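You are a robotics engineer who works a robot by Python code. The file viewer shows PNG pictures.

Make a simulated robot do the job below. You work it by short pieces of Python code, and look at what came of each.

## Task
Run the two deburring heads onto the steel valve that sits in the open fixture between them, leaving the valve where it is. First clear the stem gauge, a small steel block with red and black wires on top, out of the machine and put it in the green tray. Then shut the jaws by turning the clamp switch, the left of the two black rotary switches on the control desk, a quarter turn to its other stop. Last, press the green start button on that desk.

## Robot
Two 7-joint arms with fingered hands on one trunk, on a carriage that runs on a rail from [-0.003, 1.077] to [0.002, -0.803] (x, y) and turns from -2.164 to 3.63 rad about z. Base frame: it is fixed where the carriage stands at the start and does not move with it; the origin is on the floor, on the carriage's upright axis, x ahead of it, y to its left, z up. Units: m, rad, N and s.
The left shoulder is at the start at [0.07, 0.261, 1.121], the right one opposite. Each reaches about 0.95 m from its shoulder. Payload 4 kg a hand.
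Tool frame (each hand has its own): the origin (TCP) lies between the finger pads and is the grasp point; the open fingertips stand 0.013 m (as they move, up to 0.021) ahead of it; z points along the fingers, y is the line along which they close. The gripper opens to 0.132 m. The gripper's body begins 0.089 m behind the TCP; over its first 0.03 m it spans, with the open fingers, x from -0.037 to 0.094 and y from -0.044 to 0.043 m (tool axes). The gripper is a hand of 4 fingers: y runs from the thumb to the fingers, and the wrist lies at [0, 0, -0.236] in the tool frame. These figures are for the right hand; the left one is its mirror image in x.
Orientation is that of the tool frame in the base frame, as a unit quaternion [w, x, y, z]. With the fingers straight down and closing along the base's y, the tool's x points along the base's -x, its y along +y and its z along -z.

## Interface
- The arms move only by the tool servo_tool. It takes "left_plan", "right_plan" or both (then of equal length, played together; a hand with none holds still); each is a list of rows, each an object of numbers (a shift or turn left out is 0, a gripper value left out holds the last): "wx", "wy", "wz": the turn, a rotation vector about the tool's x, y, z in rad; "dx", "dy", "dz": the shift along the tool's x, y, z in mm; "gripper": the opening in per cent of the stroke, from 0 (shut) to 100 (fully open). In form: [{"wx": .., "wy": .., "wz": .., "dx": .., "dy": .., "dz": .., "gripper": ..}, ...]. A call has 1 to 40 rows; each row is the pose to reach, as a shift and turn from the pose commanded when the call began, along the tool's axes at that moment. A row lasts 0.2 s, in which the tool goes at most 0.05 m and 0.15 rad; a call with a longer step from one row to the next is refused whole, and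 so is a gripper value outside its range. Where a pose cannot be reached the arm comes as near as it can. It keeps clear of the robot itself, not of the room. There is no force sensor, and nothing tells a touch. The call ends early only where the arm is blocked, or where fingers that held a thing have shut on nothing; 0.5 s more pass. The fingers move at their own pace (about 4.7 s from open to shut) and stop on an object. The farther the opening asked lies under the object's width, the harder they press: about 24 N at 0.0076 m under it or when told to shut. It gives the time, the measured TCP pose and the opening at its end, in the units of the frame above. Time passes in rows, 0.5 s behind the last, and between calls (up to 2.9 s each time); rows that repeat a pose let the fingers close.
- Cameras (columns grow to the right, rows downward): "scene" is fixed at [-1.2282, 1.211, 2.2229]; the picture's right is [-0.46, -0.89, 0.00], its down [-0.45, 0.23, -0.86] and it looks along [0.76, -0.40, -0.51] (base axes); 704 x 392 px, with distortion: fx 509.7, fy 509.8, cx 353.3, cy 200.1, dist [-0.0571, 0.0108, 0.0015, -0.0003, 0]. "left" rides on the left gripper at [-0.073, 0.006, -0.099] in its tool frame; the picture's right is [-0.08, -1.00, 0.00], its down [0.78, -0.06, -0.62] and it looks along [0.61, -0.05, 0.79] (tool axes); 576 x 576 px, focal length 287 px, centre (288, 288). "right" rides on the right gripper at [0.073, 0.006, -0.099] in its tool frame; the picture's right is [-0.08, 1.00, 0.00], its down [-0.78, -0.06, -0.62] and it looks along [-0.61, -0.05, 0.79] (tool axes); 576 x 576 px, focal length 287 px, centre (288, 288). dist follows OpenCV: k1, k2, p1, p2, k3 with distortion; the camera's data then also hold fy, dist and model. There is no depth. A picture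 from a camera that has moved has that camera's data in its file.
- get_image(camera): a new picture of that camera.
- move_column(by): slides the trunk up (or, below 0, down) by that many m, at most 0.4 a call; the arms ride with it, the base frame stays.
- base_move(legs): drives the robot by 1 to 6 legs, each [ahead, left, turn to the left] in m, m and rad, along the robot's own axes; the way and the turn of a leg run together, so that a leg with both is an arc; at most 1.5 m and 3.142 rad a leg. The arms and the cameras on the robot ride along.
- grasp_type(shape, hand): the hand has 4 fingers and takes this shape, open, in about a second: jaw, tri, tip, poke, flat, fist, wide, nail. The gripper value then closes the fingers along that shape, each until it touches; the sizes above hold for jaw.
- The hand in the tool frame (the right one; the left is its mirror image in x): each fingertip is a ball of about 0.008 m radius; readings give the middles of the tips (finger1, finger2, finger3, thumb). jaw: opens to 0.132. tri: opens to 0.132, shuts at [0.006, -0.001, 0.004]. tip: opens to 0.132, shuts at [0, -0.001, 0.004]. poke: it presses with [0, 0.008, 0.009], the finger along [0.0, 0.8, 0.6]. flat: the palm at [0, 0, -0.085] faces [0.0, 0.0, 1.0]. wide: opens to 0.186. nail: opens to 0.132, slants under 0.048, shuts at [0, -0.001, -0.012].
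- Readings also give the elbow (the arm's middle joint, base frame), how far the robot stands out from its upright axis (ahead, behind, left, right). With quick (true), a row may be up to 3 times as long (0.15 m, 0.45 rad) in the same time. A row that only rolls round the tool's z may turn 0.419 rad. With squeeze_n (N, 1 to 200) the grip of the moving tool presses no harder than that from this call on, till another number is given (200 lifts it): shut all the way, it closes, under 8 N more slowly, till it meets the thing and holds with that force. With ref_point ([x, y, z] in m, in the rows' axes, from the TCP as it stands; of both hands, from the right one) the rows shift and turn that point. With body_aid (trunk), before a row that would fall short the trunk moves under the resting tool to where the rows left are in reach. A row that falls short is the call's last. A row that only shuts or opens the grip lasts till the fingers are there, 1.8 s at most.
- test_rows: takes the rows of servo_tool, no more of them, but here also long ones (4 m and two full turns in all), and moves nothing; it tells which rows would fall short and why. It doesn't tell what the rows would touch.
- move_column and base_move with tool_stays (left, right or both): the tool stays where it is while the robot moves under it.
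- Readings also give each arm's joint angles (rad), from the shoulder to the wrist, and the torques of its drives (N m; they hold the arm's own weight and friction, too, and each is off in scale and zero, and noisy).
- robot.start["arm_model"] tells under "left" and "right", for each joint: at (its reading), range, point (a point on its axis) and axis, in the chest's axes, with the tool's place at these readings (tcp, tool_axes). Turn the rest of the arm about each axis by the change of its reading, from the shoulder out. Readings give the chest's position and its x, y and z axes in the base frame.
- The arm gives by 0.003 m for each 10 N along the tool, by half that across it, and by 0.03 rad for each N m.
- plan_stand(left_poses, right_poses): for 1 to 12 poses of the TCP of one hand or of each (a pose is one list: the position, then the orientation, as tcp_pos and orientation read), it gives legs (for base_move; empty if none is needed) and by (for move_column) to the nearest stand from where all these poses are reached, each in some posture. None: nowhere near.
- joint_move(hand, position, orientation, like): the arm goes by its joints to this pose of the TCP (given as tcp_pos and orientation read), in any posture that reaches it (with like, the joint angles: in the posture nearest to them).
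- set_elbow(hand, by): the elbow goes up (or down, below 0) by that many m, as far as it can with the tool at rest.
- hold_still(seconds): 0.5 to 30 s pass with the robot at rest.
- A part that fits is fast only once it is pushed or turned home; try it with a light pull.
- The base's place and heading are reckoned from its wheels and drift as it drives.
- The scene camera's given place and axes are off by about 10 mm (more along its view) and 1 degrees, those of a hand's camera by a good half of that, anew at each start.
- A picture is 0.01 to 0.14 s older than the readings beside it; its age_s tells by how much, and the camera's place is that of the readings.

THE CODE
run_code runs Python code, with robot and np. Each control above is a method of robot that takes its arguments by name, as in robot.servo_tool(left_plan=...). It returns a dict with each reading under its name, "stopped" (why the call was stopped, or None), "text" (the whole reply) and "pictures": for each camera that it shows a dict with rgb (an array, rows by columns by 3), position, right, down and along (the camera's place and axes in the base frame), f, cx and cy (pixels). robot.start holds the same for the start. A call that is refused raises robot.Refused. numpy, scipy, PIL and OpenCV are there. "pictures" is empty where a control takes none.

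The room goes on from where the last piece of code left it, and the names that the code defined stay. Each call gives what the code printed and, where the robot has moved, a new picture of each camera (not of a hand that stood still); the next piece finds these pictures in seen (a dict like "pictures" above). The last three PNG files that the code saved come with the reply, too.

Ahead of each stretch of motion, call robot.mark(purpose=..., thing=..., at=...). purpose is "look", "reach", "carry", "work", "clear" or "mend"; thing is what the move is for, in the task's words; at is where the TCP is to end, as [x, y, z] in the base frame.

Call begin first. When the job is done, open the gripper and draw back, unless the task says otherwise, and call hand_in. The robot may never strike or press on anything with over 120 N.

Request:
begin()

```text
The code runs in /workdir/runs/start0.
time: 0.0
left_tcp_pos: [0.5086, 0.3596, 1.0702]
left_orientation: [0.0, 0.001, 1.0, 0.0]
left_width: 0.132
left_shape: jaw
left_fingertips: [[-0.0235, 0.0742, 0.0048], [-0.0011, 0.0732, 0.0056], [0.0226, 0.0744, 0.0053], [-0.0004, -0.0758, 0.0048]]
left_joint angles: [1.719, 1.018, -1.253, 1.614, -1.464, 2.011, -0.937]
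left_joint torques: [16.97, -3.2, 7.33, -1.65, 0.96, 0.28, 0.16]
left_elbow: [0.285, 0.5633, 1.1646]
right_tcp_pos: [0.5561, -0.1432, 1.0687]
right_orientation: [0.0, 0.0, 1.0, 0.0]
right_width: 0.1317
right_shape: jaw
right_fingertips: [[0.0227, 0.0732, 0.0053], [0.0005, 0.074, 0.0054], [-0.0234, 0.0735, 0.0047], [-0.0008, -0.075, 0.0042]]
right_joint angles: [1.644, 0.508, -1.129, 1.836, 1.773, -2.011, -0.183]
right_joint torques: [22.28, -0.11, 8.52, 0.23, -0.85, 0.11, 0.09]
right_elbow: [0.4077, -0.4143, 1.1591]
trunk travel left (down, up): [-0.598, 0.342]
robot x, y, heading: [0.0007, 0.0024, -0.009]
stands out: [0.608, 0.219, 1.287, 1.013]
chest position: [-0.0002, -0.0006, 1.1195]
chest axes: [[1.0, 0.0, 0.0], [0.0, 1.0, 0.0], [0.0, 0.0, 1.0]]
at 0 s; pictures: scene, right, left
```

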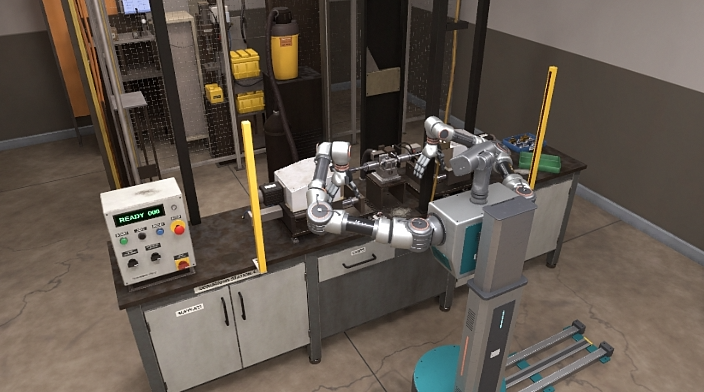

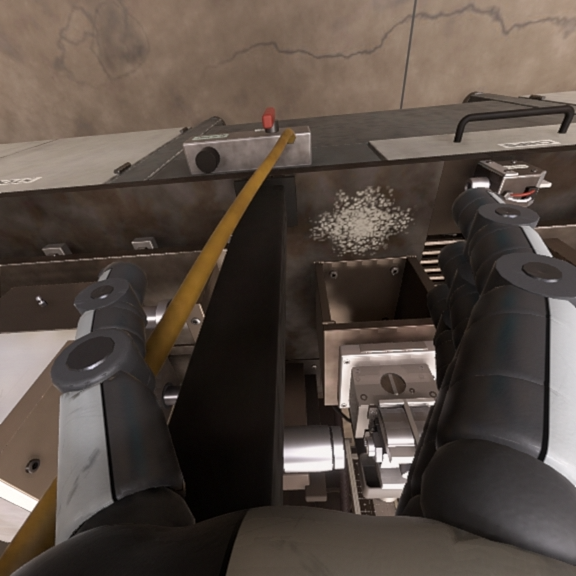

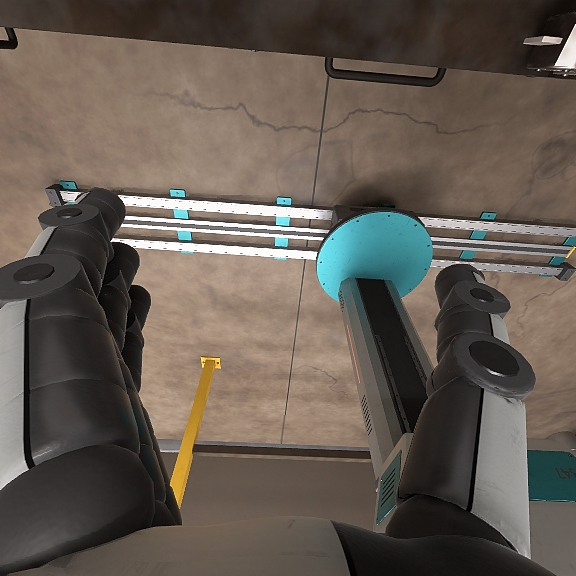

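```python
from PIL import Image
import cv2
st=robot.start
print(st.keys())
for k,p in st['pictures'].items():
    print(k,{a:(b if a!='rgb' else b.shape) for a,b in p.items()})
print(st['arm_model'])
def crop(p,box,s,name):
    im=Image.fromarray(p['rgb']).crop(box)
    im=im.resize((int(im.width*s),int(im.height*s)),Image.LANCZOS); im.save(name)
P0=st['pictures']
crop(P0['scene'],(240,90,600,290),4,'a.png')
crop(P0['scene'],(80,160,280,310),6,'b.png')
crop(P0['right'],(400,110,576,290),6,'c.png')
```

```text
dict_keys(['stopped', 'text', 'time', 'left_tcp_pos', 'left_orientation', 'left_width', 'left_shape', 'left_fingertips', 'left_joint angles', 'left_joint torques', 'left_elbow', 'right_tcp_pos', 'right_orientation', 'right_width', 'right_shape', 'right_fingertips', 'right_joint angles', 'right_joint torques', 'right_elbow', 'trunk travel left (down, up)', 'robot x, y, heading', 'stands out', 'chest position', 'chest axes', 'pictures', 'arm_model'])
scene {'position': array([-1.2282,  1.211 ,  2.2229]), 'right': array([-0.4595, -0.8882,  0.    ]), 'down': array([-0.4538,  0.2348, -0.8596]), 'along': array([ 0.7635, -0.395 , -0.5109]), 'f': 509.7, 'cx': 353.3, 'cy': 200.1, 'fy': 509.8, 'dist': array([-0.0571,  0.0108,  0.0015, -0.0003,  0.    ]), 'model': 'radial', 'age_s': 0.099, 'rgb': (392, 704, 3)}
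right {'position': array([ 0.482 , -0.1366,  1.1658]), 'right': array([0.0794, 0.9969, 0.0014]), 'down': array([ 0.7847, -0.0633,  0.6165]), 'along': array([ 0.6147, -0.0478, -0.7873]), 'f': 287.2, 'cx': 288.0, 'cy': 288.0, 'age_s': 0.03, 'rgb': (576, 576, 3)}
left {'position': array([0.5823, 0.3644, 1.1693]), 'right': array([ 7.630e-02, -9.971e-01,  4.000e-04]), 'down': array([-0.7857, -0.0599,  0.6157]), 'along': array([-0.614 , -0.0473, -0.788 ]), 'f': 287.2, 'cx': 288.0, 'cy': 288.0, 'age_s': 0.038, 'rgb': (576, 576, 3)}
{'left': {'at': [1.72002, 1.01665, -1.25315, 1.61373, -1.46398, 2.00992, -0.93707], 'range': [[-1.15192, 2.96706], [-0.40143, 2.56563], [-2.56563, 2.56563], [0.03491, 2.51327], [-2.86234, 2.86234], [-2.00713, 2.00713], [-3.00197, 3.00197]], 'point': [[0.07, 0.1879, 0.0], [0.07, 0.261, 0.0], [0.1282, 0.3561, 0.0087], [0.2875, 0.5622, 0.0426], [0.3819, 0.5315, 0.0906], [0.5074, 0.3589, 0.1861], [0.5074, 0.3589, 0.1311]], 'axis': [[0.0, -1.0, 0.0], [-0.1486, 0.0, 0.9889], [-0.5203, -0.8504, -0.0782], [0.4039, -0.1643, -0.8999], [-0.7294, 0.5358, -0.4252], [0.592, 0.8059, 0.0], [0.0, 0.0001, 1.0]], 'slides': [False, False, False, False, False, False, False], 'tcp': [0.5074, 0.3589, -0.0502], 'tool_axes': [[-1.0, -0.0001, 0.0], [-0.0001, 1.0, -0.0001], [0.0, -0.0001, -1.0]]}, 'right': {'at': [1.64427, 0.50789, -1.12993, 1.83556, 1.77273, -2.00992, -0.18361], 'range': [[-1.15192, 2.96706], [-0.40143, 2.56563], [-2.56563, 2.56563], [0.03491, 2.51327], [-2.86234, 2.86234], [-2.00713, 2.00713], [-3.00197, 3.00197]], 'point': [[0.07, -0.1879, 0.0], [0.07, -0.261, 0.0], [0.1674, -0.3154, 0.0072], [0.4075, -0.4175, 0.0382], [0.4546, -0.3316, 0.0889], [0.5554, -0.1435, 0.1844], [0.5554, -0.1435, 0.1294]], 'axis': [[0.0, -1.0, 0.0], [0.0733, 0.0, -0.9973], [0.8714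, -0.4864, 0.0641], [-0.2733, -0.3729, 0.8867], [0.1652, 0.8899, 0.4252], [0.9832, -0.1825, 0.0001], [0.0001, -0.0001, -1.0]], 'slides': [False, False, False, False, False, False, False], 'tcp': [0.5554, -0.1435, -0.052], 'tool_axes': [[-1.0, 0.0, -0.0001], [0.0, 1.0, -0.0001], [0.0001, -0.0001, -1.0]]}}
at 0 s; pictures: a.png, b.png, c.png
```

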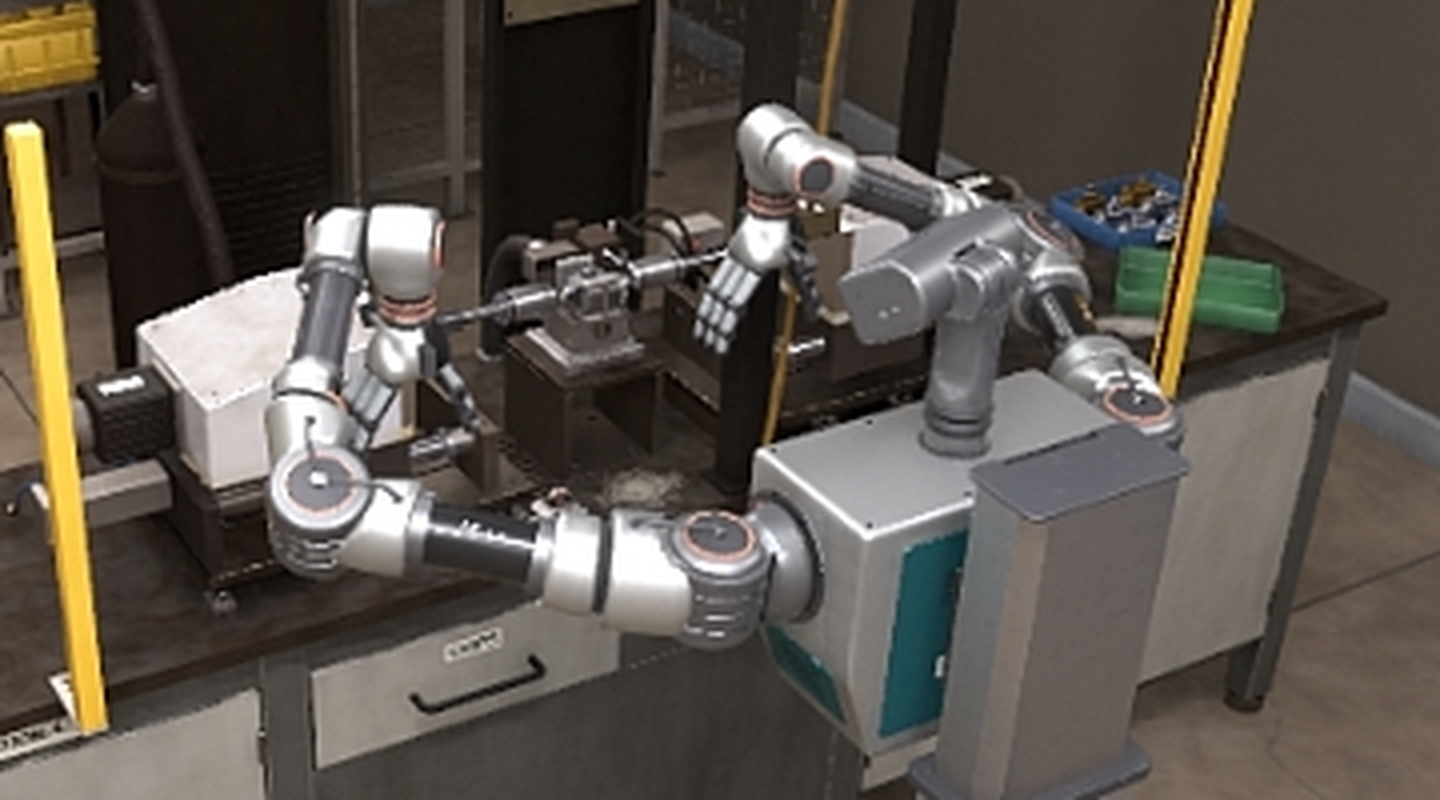

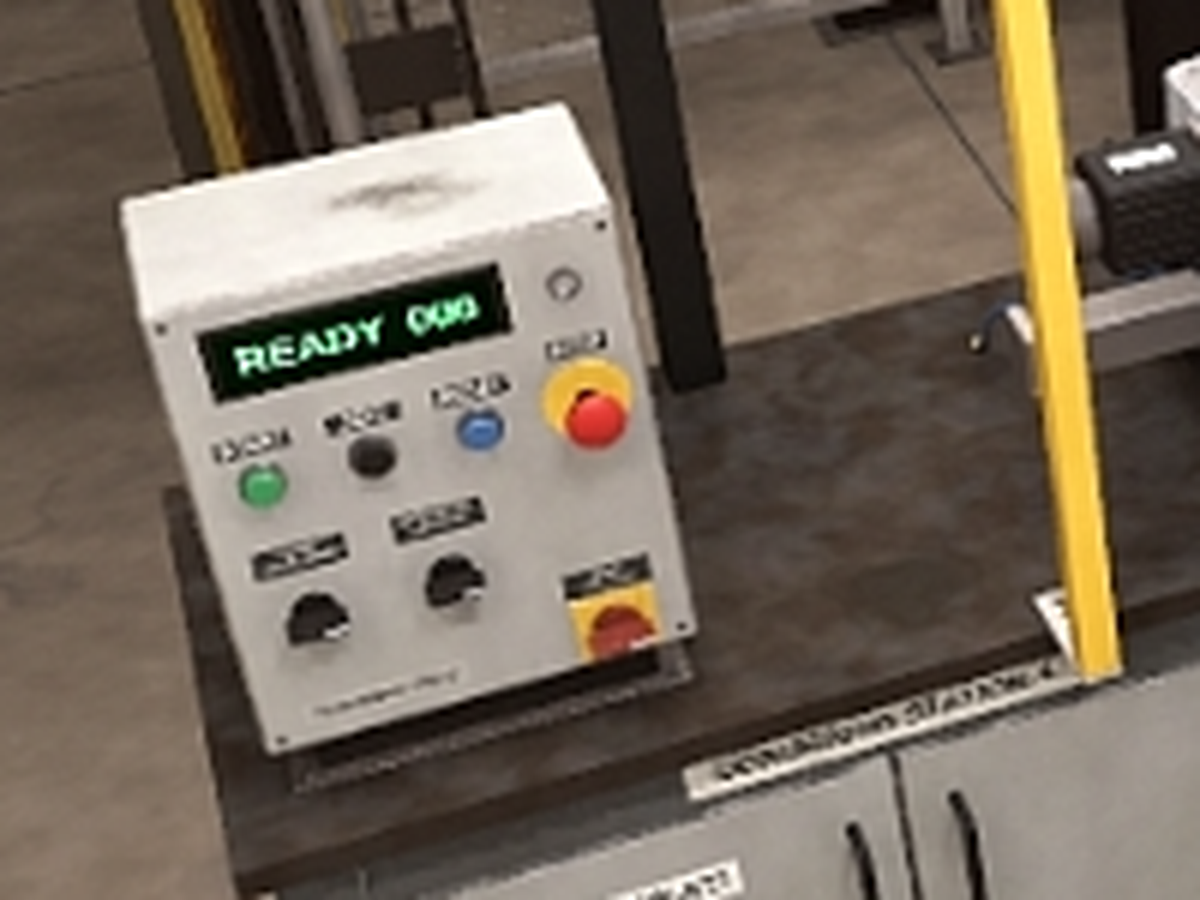

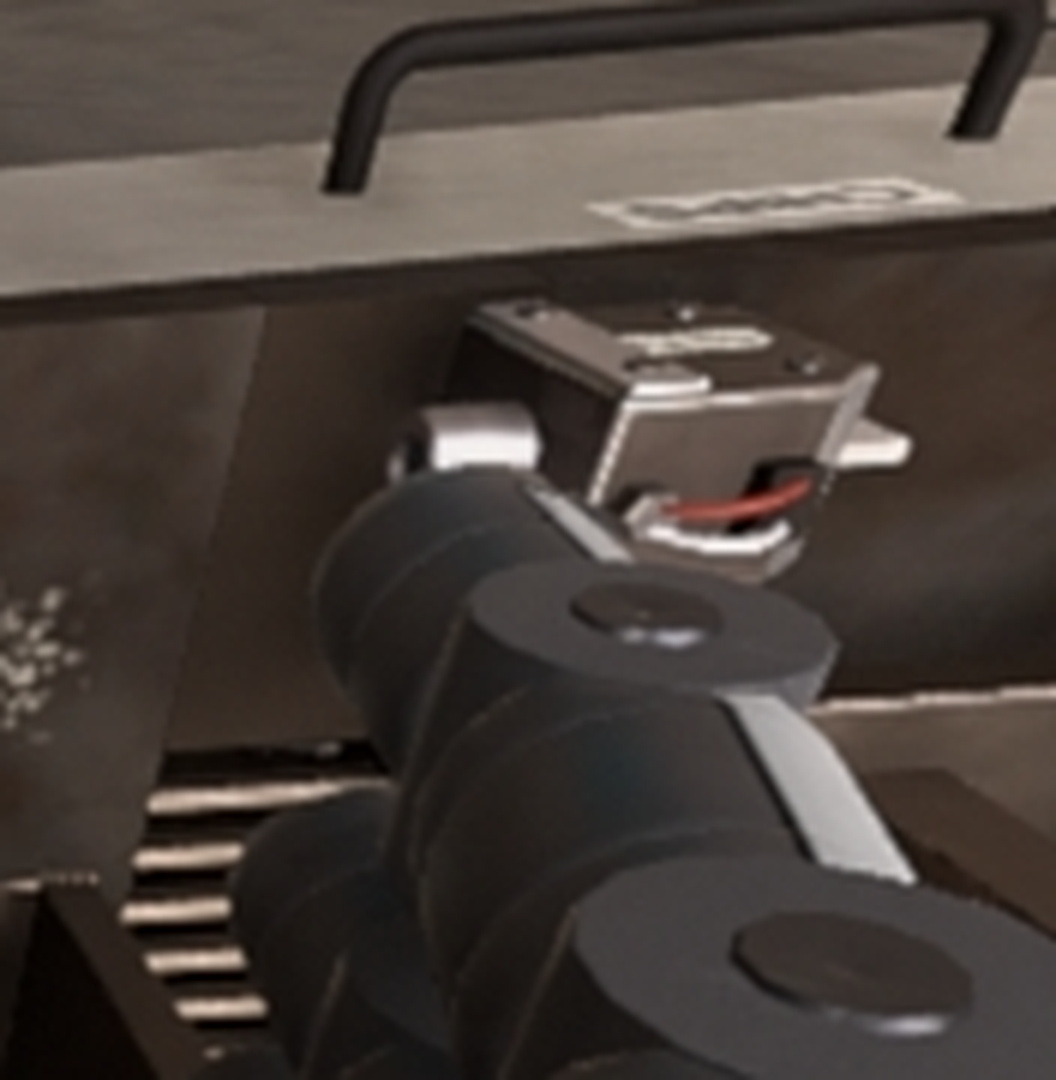

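```python
from scipy.spatial.transform import Rotation as Rot
def ray(p,u,v):
    if 'dist' in p:
        K=np.array([[p['f'],0,p['cx']],[0,p['fy'],p['cy']],[0,0,1]])
        x,y=cv2.undistortPoints(np.array([[[u,v]]],float),K,np.array(p['dist']))[0,0]
    else:
        x,y=(u-p['cx'])/p['f'],(v-p['cy'])/p['f']
    d=x*np.array(p['right'])+y*np.array(p['down'])+np.array(p['along'])
    return np.array(p['position']),d/np.linalg.norm(d)
def proj(p,X):
    d=np.array(X,float)-p['position']
    c=np.array([d@p['right'],d@p['down'],d@p['along']])
    if 'dist' in p:
        K=np.array([[p['f'],0,p['cx']],[0,p['fy'],p['cy']],[0,0,1]])
        return cv2.projectPoints(c[None],np.zeros(3),np.zeros(3),K,np.array(p['dist']))[0][0,0]
    return np.array([p['cx']+p['f']*c[0]/c[2],p['cy']+p['f']*c[1]/c[2]])
def tri(*obs):
    A=np.zeros((3,3));b=np.zeros(3);rs=[]
    for p,u,v in obs:
        o,d=ray(p,u,v);M=np.eye(3)-np.outer(d,d);A+=M;b+=M@o;rs.append((o,M))
    X=np.linalg.solve(A,b)
    return X.round(4),[round(float(np.linalg.norm(M@(X-o))),4) for o,M in rs]
def onz(p,u,v,z):
    o,d=ray(p,u,v);return (o+d*(z-o[2])/d[2]).round(4)
def onx(p,u,v,x):
    o,d=ray(p,u,v);return (o+d*(x-o[0])/d[0]).round(4)
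from PIL import ImageDraw
def cropg(p,box,s,name,step=10,gam=1.0,pts=None):
    a=p['rgb']
    if gam!=1: a=(255*(a/255.)**gam).astype(np.uint8)
    im=Image.fromarray(a).crop(box)
    im=im.resize((int(im.width*s),int(im.height*s)),Image.BICUBIC)
    d=ImageDraw.Draw(im)
    for u in range(-(-box[0]//step)*step,box[2],step):
        x=(u+0.5-box[0])*s; d.line([(x,0),(x,8)],fill=(0,255,255)); d.text((x+2,8),str(u),fill=(0,255,255))
        for v in range(-(-box[1]//step)*step,box[3],step):
            y=(v+0.5-box[1])*s; d.ellipse([x-1,y-1,x+1,y+1],fill=(0,255,255))
    for v in range(-(-box[1]//step)*step,box[3],step):
        y=(v+0.5-box[1])*s; d.line([(0,y),(8,y)],fill=(0,255,255)); d.text((10,y-4),str(v),fill=(0,255,255))
    if pts is not None:
        for X in pts:
            u,v=proj(p,X); x=(u+0.5-box[0])*s;y=(v+0.5-box[1])*s
            d.ellipse([x-3,y-3,x+3,y+3],outline=(255,0,255))
    im.save(name)
cropg(P0['left'],(496,0,576,90),11,'a.png',gam=0.7)
cropg(P0['scene'],(355,195,405,230),20,'b.png',5,gam=0.7)
cropg(P0['right'],(455,145,565,225),10,'c.png',gam=0.7)
```

```text
at 0 s; pictures: a.png, b.png, c.png
```

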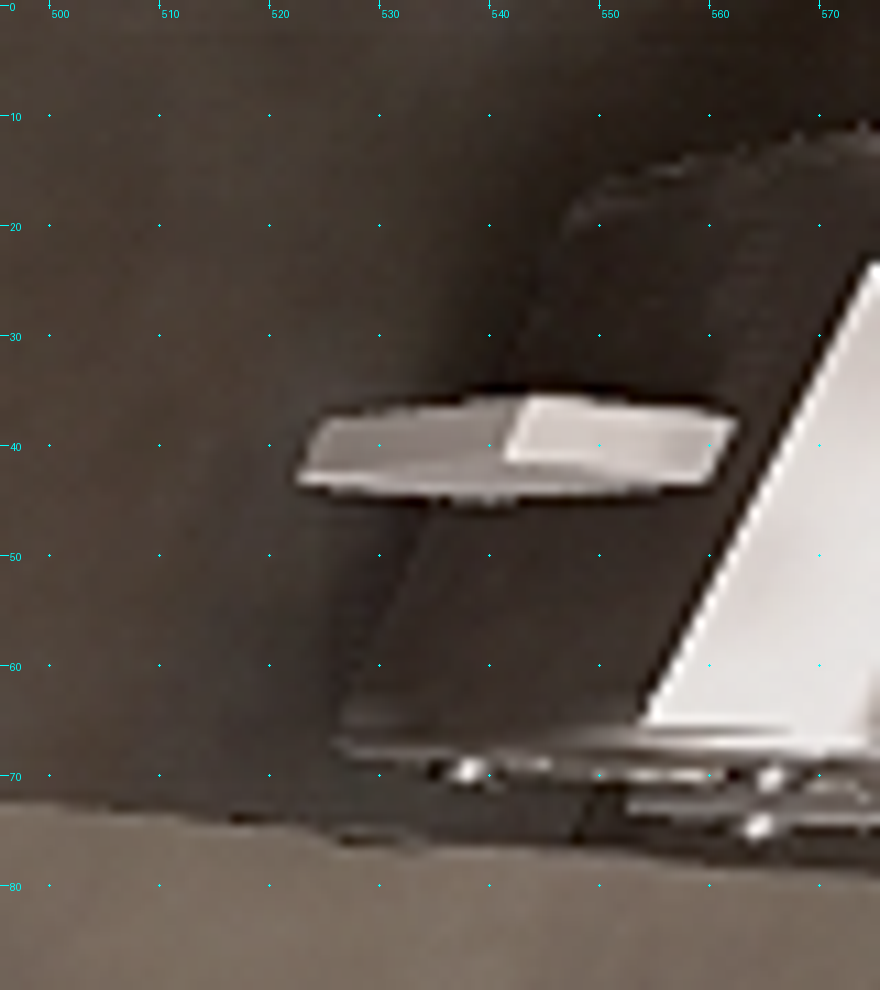

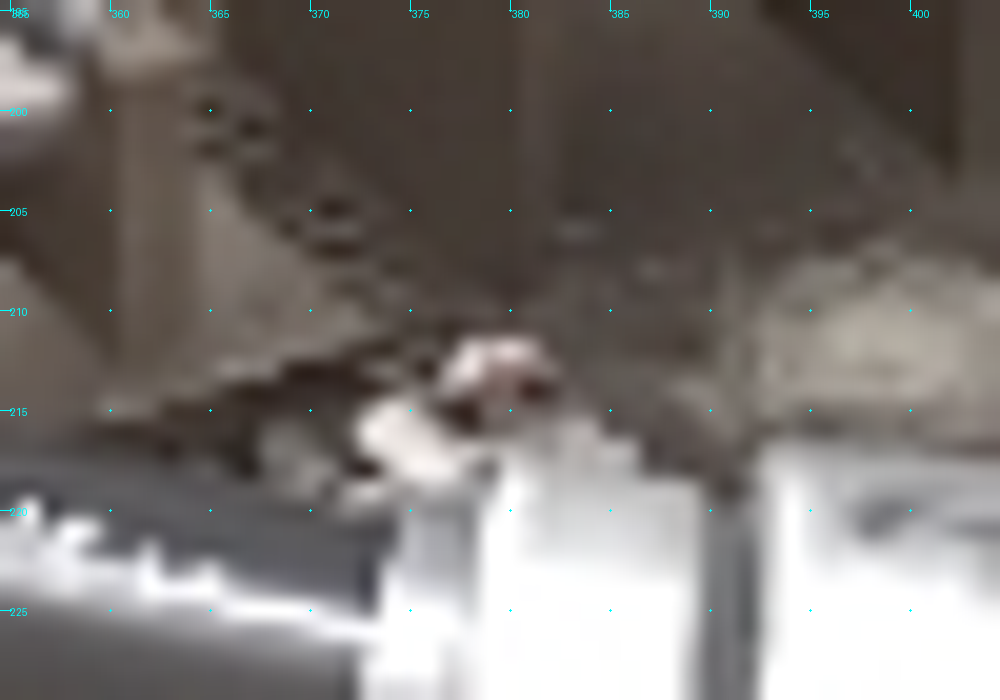

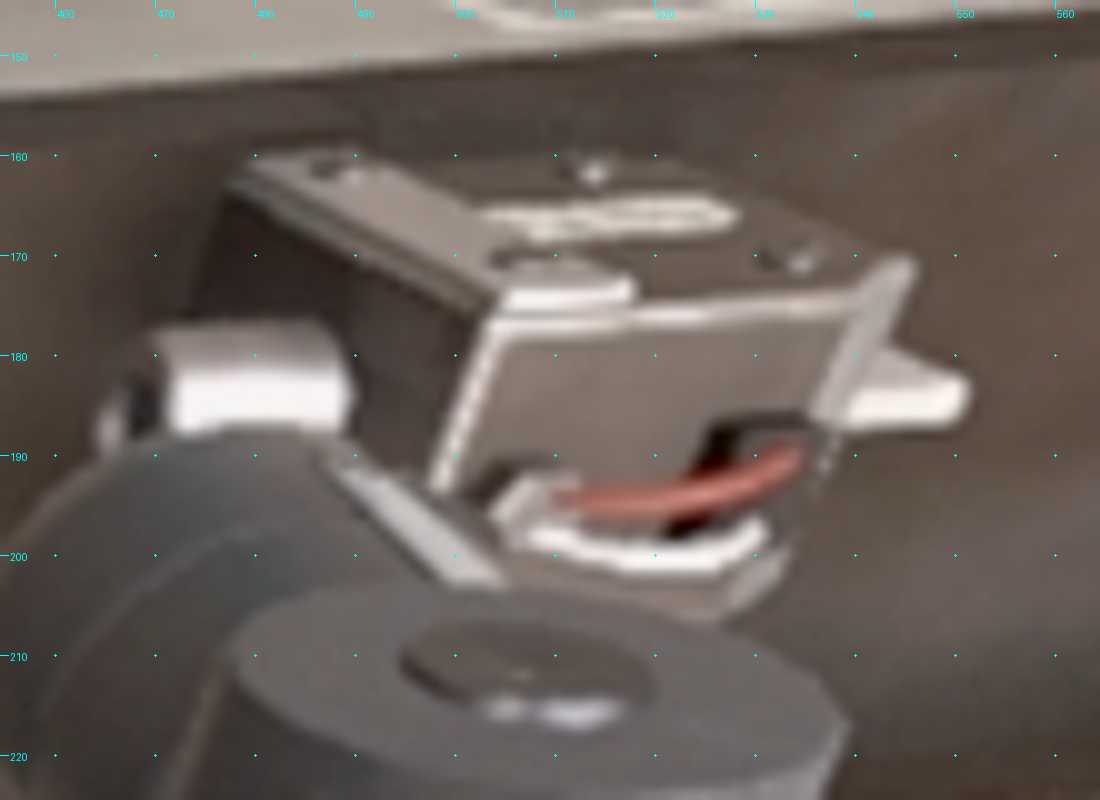

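```python
S,R_,L_=P0['scene'],P0['right'],P0['left']
print('red wire',tri((S,379.5,213),(R_,522,194)))
print('tab',tri((L_,542.5,38.5),(R_,550.5,184.5)))
print('corner front top left',tri((L_,554,66),(R_,545,171)))
print('screw',tri((L_,538,69.5),(R_,514,162)), tri((L_,565.5,70),(R_,534.5,171)))
print('chips',tri((S,400,211.5),(R_,362,220)))
cropg(S,(350,130,440,200),14,'a.png',10,gam=0.7)
cropg(R_,(270,240,470,530),4,'b.png',20,gam=0.7)
cropg(S,(485,120,595,200),12,'c.png',10,gam=0.8)
```

```text
red wire (array([0.6153, 0.1057, 0.8679]), [0.0062, 0.0062])
tab (array([0.614 , 0.1478, 0.8423]), [0.0021, 0.0021])
corner front top left (array([0.5964, 0.13  , 0.8479]), [0.0022, 0.0022])
screw (array([0.5948, 0.1184, 0.8132]), [0.0017, 0.0017]) (array([0.5949, 0.1183, 0.8486]), [0.0018, 0.0018])
chips (array([ 0.6601, -0.0466,  0.8089]), [0.0066, 0.0066])
at 0 s; pictures: a.png, b.png, c.png
```

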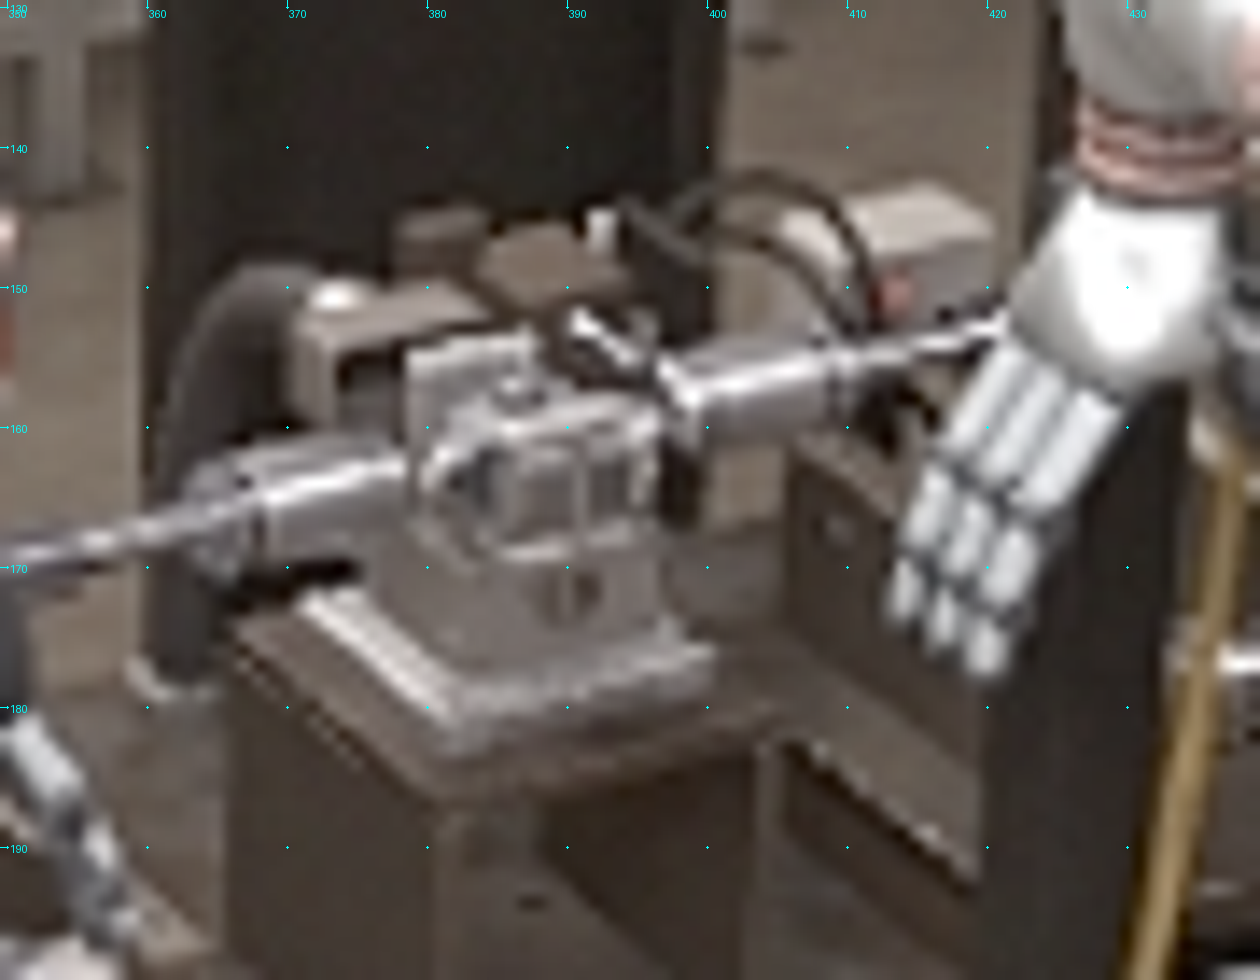

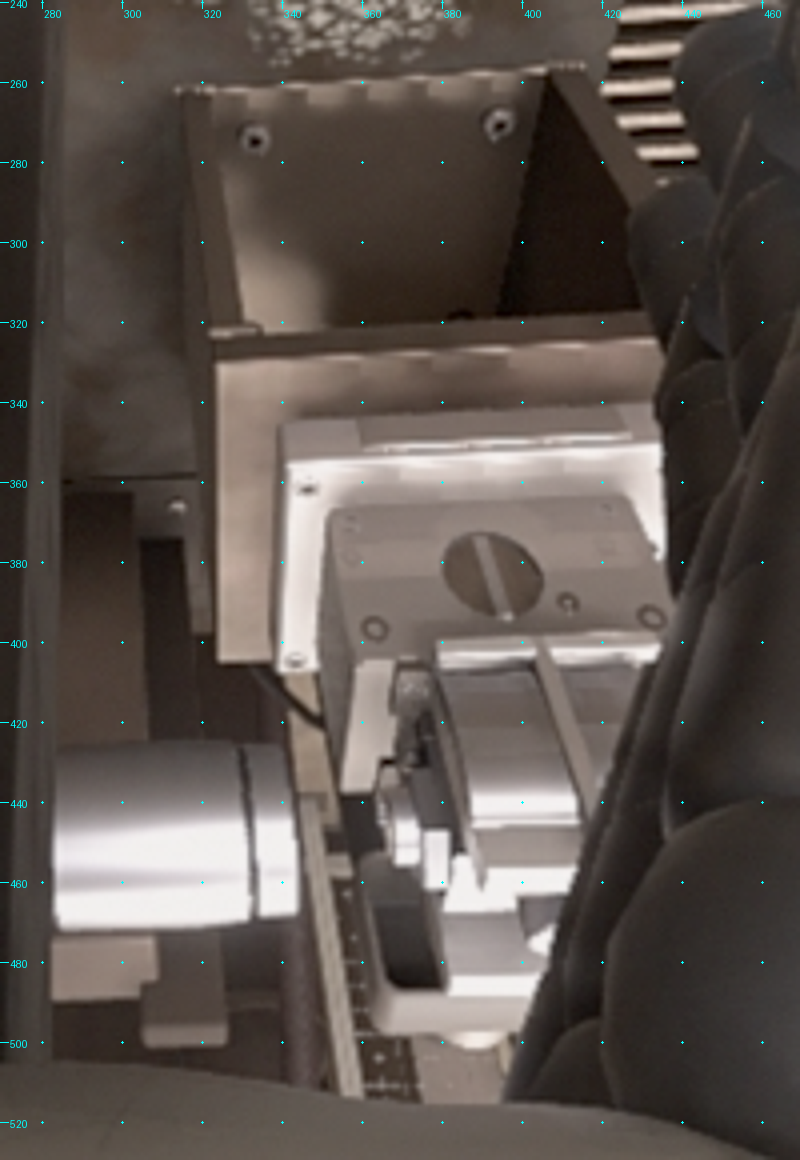

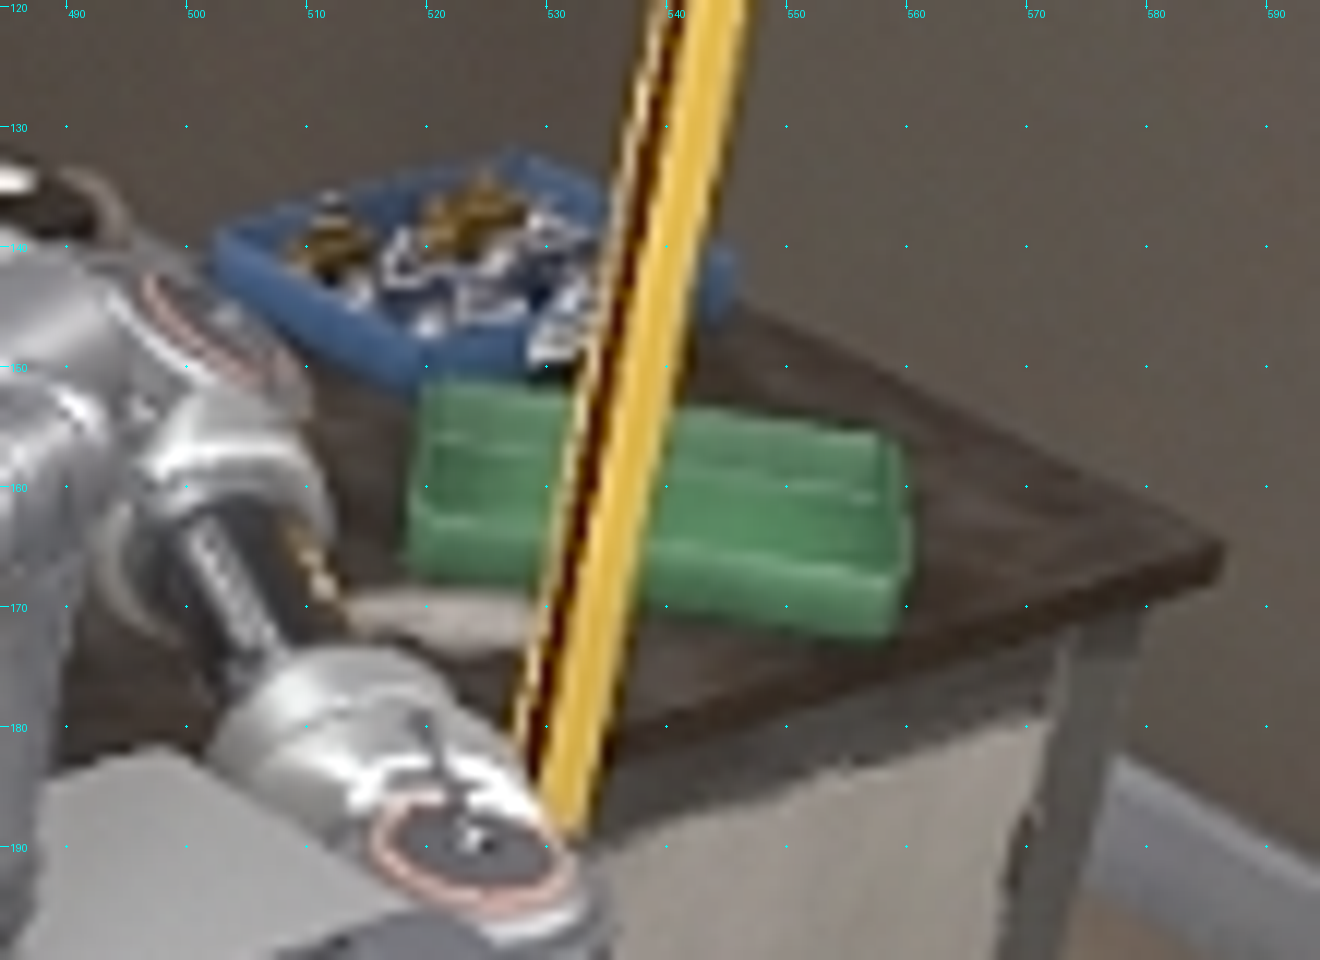

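```python
for z in (0.79,0.80,0.81):
    print(z)
    print(' edge R',onz(R_,460,157,z),onz(R_,560,149,z),onz(R_,20,198,z),onz(R_,300,170,z))
    print(' edge L',onz(L_,500,72.5,z),onz(L_,570,79,z),onz(L_,20,26,z))
    print(' edge S',onz(S,586,165,z),onz(S,540,179.5,z),onz(S,119,306,z),onz(S,300,254,z))
z=0.80
print('tray bottom',onz(S,519,167.5,z),onz(S,558,172.5,z))
for h in (0.84,0.85):
    print('tray top',[onz(S,u,v,h) for u,v in [(518.5,162),(559.5,167.5),(559,155.5),(520,151)]])
print('post R base',onz(S,530,189,z),'post L base',onz(S,263,272,z))
print('black post',onz(S,423.5,210,z),onz(R_,285,178,z),onz(R_,245,180,z))
print('blue',onz(S,520,153,z),onz(S,545,146,z))
print('rag',onz(S,522,171,z))
print('desk foot',onz(S,129,292,z),onz(S,195,273,z))
for hand in('left','right'):
    for t in st[hand+'_fingertips']:
        X=np.array(st[hand+'_tcp_pos'])+np.array(t)*[-1,1,-1]; print(hand,X,proj(S,X))
cropg(S,(400,0,600,260),4,'a.png',20,gam=0.6)
cropg(R_,(0,80,576,576),2,'b.png',40,gam=0.55)
cropg(S,(220,100,420,290),6,'c.png',20,gam=0.6)
```

```text
0.79
 edge R [0.5891 0.0669 0.79  ] [0.5895 0.1847 0.79  ] [ 0.5948 -0.5034  0.79  ] [ 0.5888 -0.1294  0.79  ]
 edge L [0.592  0.1403 0.79  ] [0.5923 0.0627 0.79  ] [0.5912 0.6279 0.79  ]
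 edge S [ 0.6248 -1.4029  0.79  ] [ 0.6164 -0.9958  0.79  ] [0.5997 1.352  0.79  ] [0.5898 0.551  0.79  ]
0.8
 edge R [0.5863 0.0615 0.8   ] [0.5866 0.1761 0.8   ] [ 0.5918 -0.4936  0.8   ] [ 0.5859 -0.1296  0.8   ]
 edge L [0.5917 0.1462 0.8   ] [0.5921 0.0707 0.8   ] [0.5909 0.6209 0.8   ]
 edge S [ 0.6119 -1.3846  0.8   ] [ 0.6035 -0.9804  0.8   ] [0.587 1.351 0.8  ] [0.5771 0.5556 0.8   ]
0.81
 edge R [0.5834 0.0561 0.81  ] [0.5838 0.1676 0.81  ] [ 0.5888 -0.4839  0.81  ] [ 0.5831 -0.1298  0.81  ]
 edge L [0.5915 0.1521 0.81  ] [0.5918 0.0786 0.81  ] [0.5907 0.614  0.81  ]
 edge S [ 0.599  -1.3664  0.81  ] [ 0.5907 -0.965   0.81  ] [0.5742 1.35   0.81  ] [0.5644 0.5602 0.81  ]
tray bottom [ 0.7789 -0.9787  0.8   ] [ 0.6193 -1.1461  0.8   ]
tray top [array([ 0.78 , -0.967,  0.84 ]), array([ 0.6104, -1.1382,  0.84  ]), array([ 0.7326, -1.264 ,  0.84  ]), array([ 0.8953, -1.0878,  0.84  ])]
tray top [array([ 0.7654, -0.9512,  0.85  ]), array([ 0.5971, -1.1212,  0.85  ]), array([ 0.7184, -1.2461,  0.85  ]), array([ 0.8799, -1.0712,  0.85  ])]
post R base [ 0.5453 -0.8438  0.8   ] post L base [0.5291 0.7517 0.8   ]
black post [ 0.6363 -0.1723  0.8   ] [ 0.594  -0.1487  0.8   ] [ 0.5924 -0.1988  0.8   ]
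blue [ 0.9335 -1.1325  0.8   ] [ 0.9395 -1.3633  0.8   ]
rag [ 0.735 -0.962  0.8  ]
desk foot [0.6596 1.3032 0.8   ] [0.66   1.0231 0.8   ]
left [0.5321 0.4338 1.0654] [326.35569575 203.21113638]
left [0.5097 0.4328 1.0646] [328.71748165 205.66520565]
left [0.486  0.434  1.0649] [330.77680624 208.20170881]
left [0.509  0.2838 1.0654] [358.94490598 197.63129298]
right [ 0.5334 -0.07    1.0634] [421.6967127  178.55189548]
right [ 0.5556 -0.0692  1.0633] [418.97875127 176.6677926 ]
right [ 0.5795 -0.0697  1.064 ] [416.33742201 174.46111469]
right [ 0.5569 -0.2182  1.0645] [443.96073581 169.8640637 ]
at 0 s; pictures: a.png, b.png, c.png
```

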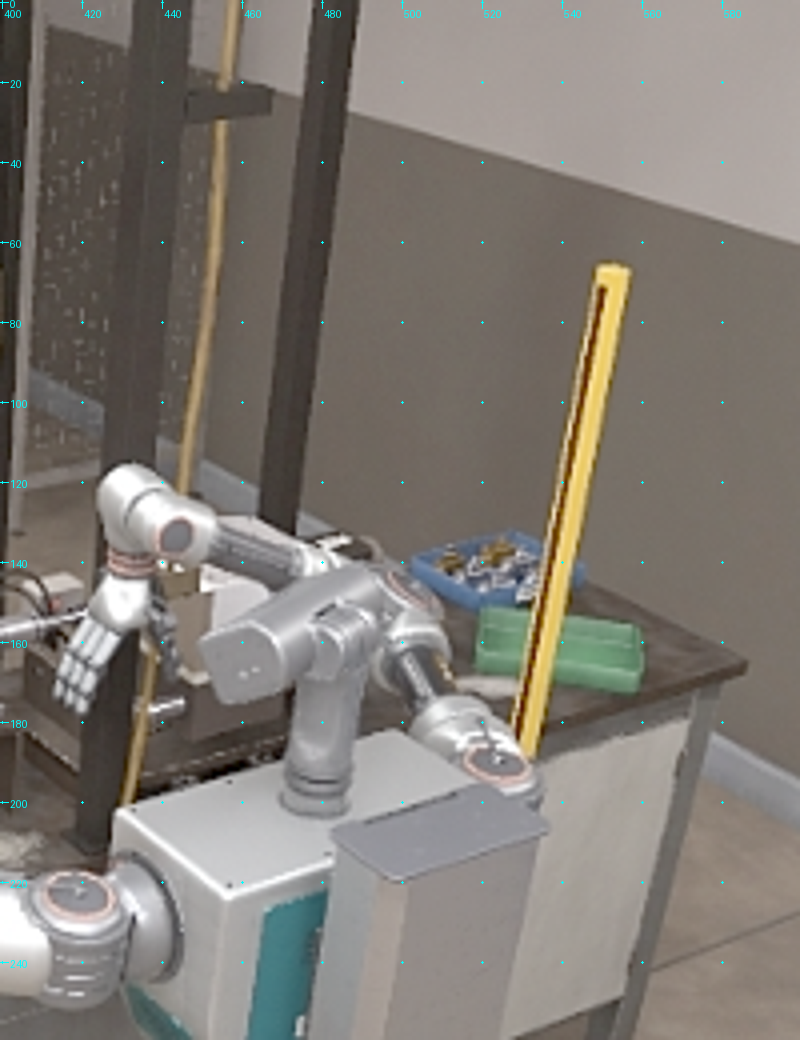

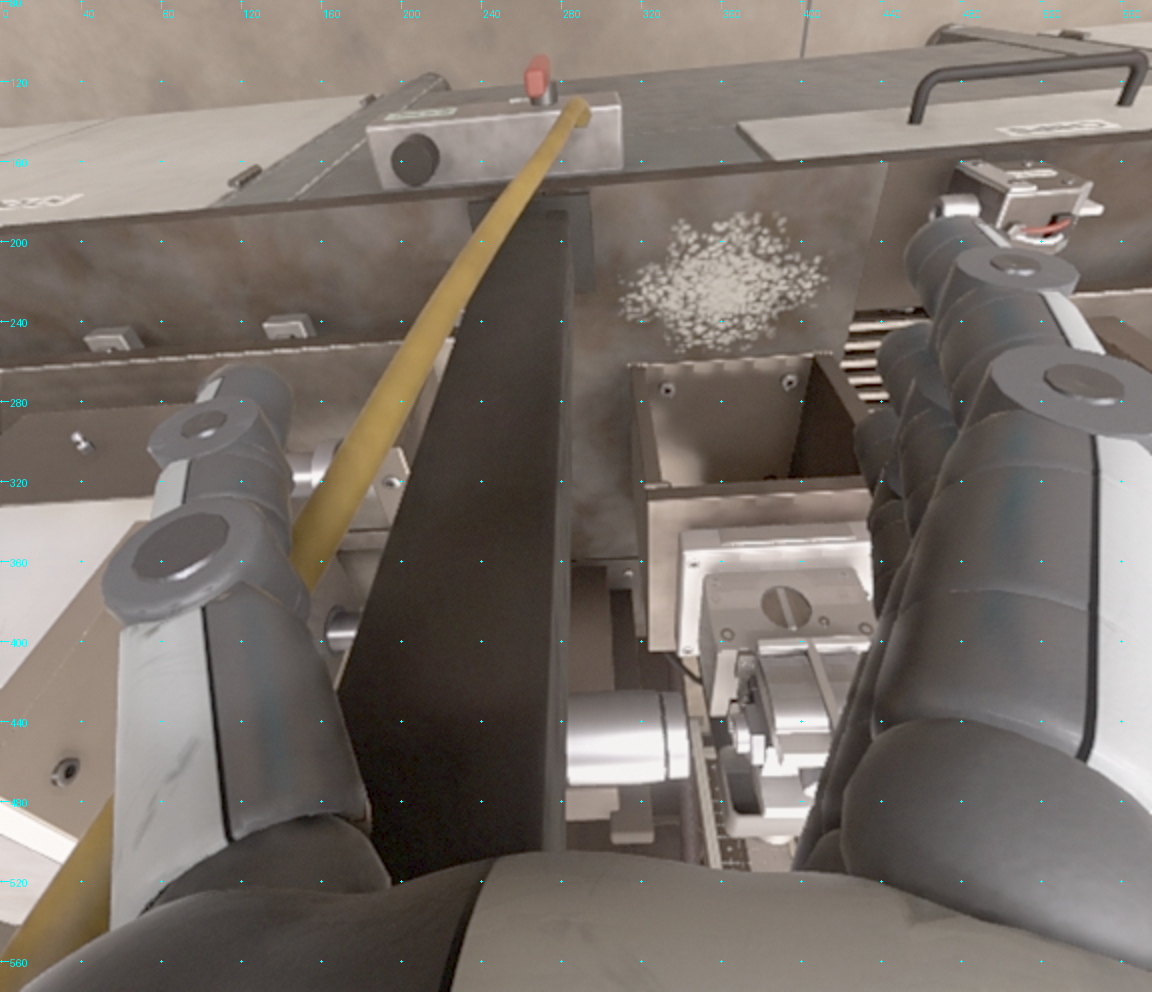

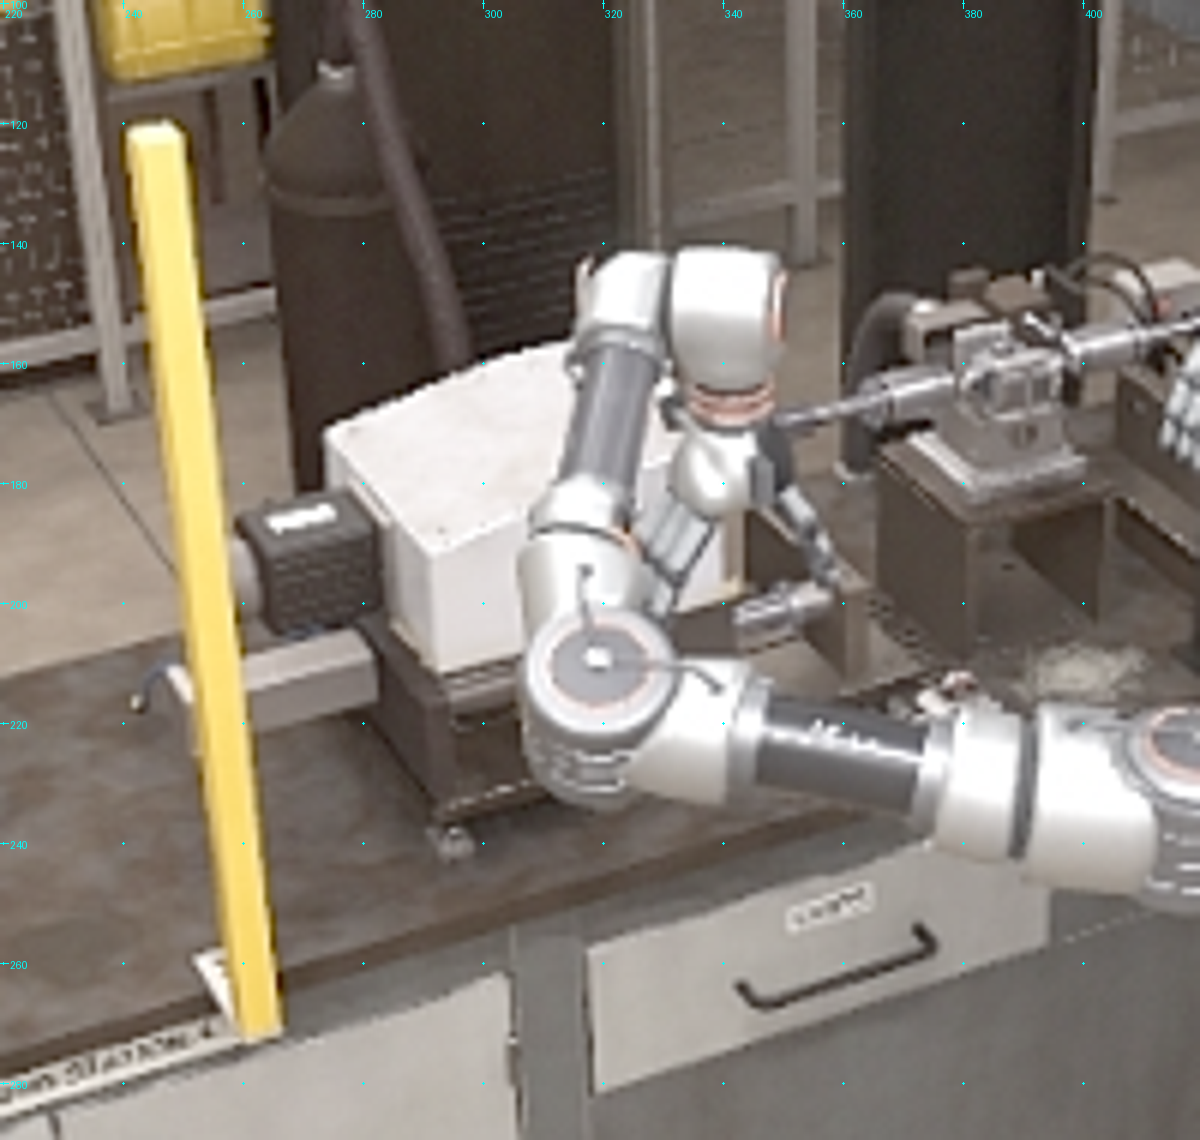

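```python
sc=np.array([(430.5,206),(432,198),(437.5,165),(445.5,120),(452.5,60),(457,0)],float)
def dens(c,n=60):
    return np.concatenate([np.linspace(c[i],c[i+1],n) for i in range(len(c)-1)])
for u,v in [(240,205),(200,270),(160,345),(30,540)]:
    best=min((tri((R_,u,v),(S,a,b)) for a,b in dens(sc)),key=lambda t:t[1][0]); print('hose',best)
print('gauge top',[onz(R_,u,v,0.856) for u,v in [(503.5,177),(540,174),(527,206),(498,193)]])
print('gauge bottom',[onz(R_,u,v,0.80) for u,v in [(478,162),(473,176),(521,160)]])
print('L bottom',[onz(L_,u,v,0.80) for u,v in [(526,67),(547,19)]], 'top',[onz(L_,u,v,0.85) for u,v in [(554,65),(574,24)]])
print('nose',[onz(R_,u,v,0.83) for u,v in [(488,183),(470,184),(464,186)]])
print('slide base',onz(R_,426,236,0.80),onz(R_,570,225,0.81),onz(S,293,233,0.81),onz(S,373,211.5,0.81))
print('bracket',onz(S,362,213,0.81), onx(S,362,197,0.72))
print('white box',onx(S,292,191,0.72),onx(S,293,211,0.72))
print('posts top',onx(S,553,66,0.55),onx(S,245,121,0.54))

AM=st['arm_model']
def fk(hand,q,chest=np.array([0,0,1.12])):
    m=AM[hand];Rm=np.eye(3);t=np.zeros(3);pts=[]
    for i in range(7):
        p=np.array(m['point'][i]);a=np.array(m['axis'][i]);a=a/np.linalg.norm(a)
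        pts.append(Rm@p+t)
        Ri=Rot.from_rotvec(a*(q[i]-m['at'][i])).as_matrix()
        t=t+Rm@(p-Ri@p);Rm=Rm@Ri
    pts.append(Rm@np.array(m['tcp'])+t)
    return np.array(pts)+chest,Rm@np.array(m['tool_axes']).T
def q2R(q): return Rot.from_quat([q[1],q[2],q[3],q[0]])
def R2q(R):
    x,y,z,w=R.as_quat();return [float(w),float(x),float(y),float(z)]
def Ryz(y,z):
    z=np.array(z,float);z/=np.linalg.norm(z);y=np.array(y,float);y=y-z*(y@z);y/=np.linalg.norm(y)
    return Rot.from_matrix(np.c_[np.cross(y,z),y,z])
last=st
def pose(h): return np.array(last[h+'_tcp_pos']),q2R(last[h+'_orientation'])
from scipy.interpolate import PchipInterpolator
from scipy.spatial.transform import Slerp
def path(h,wps,n=None,v=0.035,w=0.12):
    "wps: list of (pos,Rot); smooth path from present pose"
    p0,R0=pose(h)
    Ps=np.array([p0]+[np.array(a[0],float) for a in wps]);Rs=[R0]
    for a in wps: Rs.append(a[1] if a[1] is not None else Rs[-1])
    d=[max(np.linalg.norm(Ps[i+1]-Ps[i])/v,(Rs[i].inv()*Rs[i+1]).magnitude()/w,1e-3) for i in range(len(wps))]
    T=np.r_[0,np.cumsum(d)]
    if n is None: n=max(2,int(np.ceil(T[-1]))+2)
    vel=np.minimum(1,np.minimum(np.arange(1,n+1),np.arange(n,0,-1))/3.)
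    s=np.minimum(np.cumsum(vel)/vel.sum()*T[-1],T[-1])
    pi=PchipInterpolator(T,Ps);sl=Slerp(T,Rot.concatenate(Rs))
    return [(pi(t),sl(t)) for t in s]
def rows(h,poses,grip=None):
    p0,R0=pose(h);out=[]
    for i,(p,R) in enumerate(poses):
        d=R0.inv().apply(np.array(p)-p0)*1000;w=(R0.inv()*R).as_rotvec()
        r=dict(dx=float(d[0]),dy=float(d[1]),dz=float(d[2]),wx=float(w[0]),wy=float(w[1]),wz=float(w[2]))
        if grip is not None: r['gripper']=float(grip[i] if hasattr(grip,'__len__') else grip)
        out.append(r)
    return out
def show(r,hs=('left','right')):
    global last
    last=r
    print('t',r['time'],'stopped',r['stopped'],'base',r['robot x, y, heading'],'chest',r['chest position'],'out',r['stands out'])
    for h in hs:
        print(h,r[h+'_tcp_pos'],r[h+'_orientation'],'w',r[h+'_width'],'elbow',r[h+'_elbow'],'\n  q',r[h+'_joint angles'],'\n  tq',r[h+'_joint torques'],'\n  tips',r[h+'_fingertips'])
RA=Ryz([1,0,0],[0,0,-1]);RB=Ryz([-1,0,0],[0,0,-1])
for nm,RR in(('A',RA),('B',RB)):
    p0,R0=pose('right');sl=Slerp([0,1],Rot.concatenate([R0,RR]))
    ps=path('right',[([0.50,-0.09,1.06],sl(0.1)),([0.52,0.04,1.02],sl(0.6)),([0.612,0.105,0.95],RR),([0.612,0.105,0.83],RR)])
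    print(nm,len(ps),robot.test_rows(right_plan=rows('right',ps))['text'])
```

```text
hose (array([ 0.6154, -0.2035,  0.8268]), [0.0027, 0.0027])
hose (array([ 0.7905, -0.3349,  0.6955]), [0.0007, 0.0007])
hose (array([ 0.7498, -0.3205,  0.9233]), [0.0, 0.0])
hose (array([ 1.1551, -0.6764,  1.0314]), [0.0047, 0.0047])
gauge top [array([0.5942, 0.0825, 0.856 ]), array([0.5941, 0.1195, 0.856 ]), array([0.6291, 0.1209, 0.856 ]), array([0.6113, 0.0831, 0.856 ])]
gauge bottom [array([0.5938, 0.0847, 0.8   ]), array([0.6102, 0.0839, 0.8   ]), array([0.5956, 0.1355, 0.8   ])]
L bottom [array([0.5981, 0.1221, 0.8   ]), array([0.6339, 0.1234, 0.8   ])] top [array([0.5991, 0.1312, 0.85  ]), array([0.6258, 0.132 , 0.85  ])]
nose [array([0.6092, 0.0856, 0.83  ]), array([0.6087, 0.0652, 0.83  ]), array([0.6105, 0.059 , 0.83  ])]
slide base [0.69   0.0437 0.8   ] [0.6831 0.2284 0.81  ] [0.739  0.5258 0.81  ] [0.7323 0.0807 0.81  ]
bracket [0.7458 0.1388 0.81  ] [0.72   0.1537 0.9239]
white box [0.72   0.5224 1.0555] [0.72   0.5244 0.9471]
posts top [ 0.55   -0.8417  1.5103] [0.54   0.7518 1.5081]
A 20 every row is in reach
right fingertips at the last pose, as now bent (base frame): [[0.685, 0.128, 0.825], [0.685, 0.105, 0.825], [0.685, 0.082, 0.825], [0.536, 0.105, 0.826]]
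B 20 every row is in reach
right fingertips at the last pose, as now bent (base frame): [[0.537, 0.082, 0.825], [0.537, 0.105, 0.825], [0.537, 0.128, 0.825], [0.686, 0.105, 0.826]]
at 0 s; pictures: scene
```

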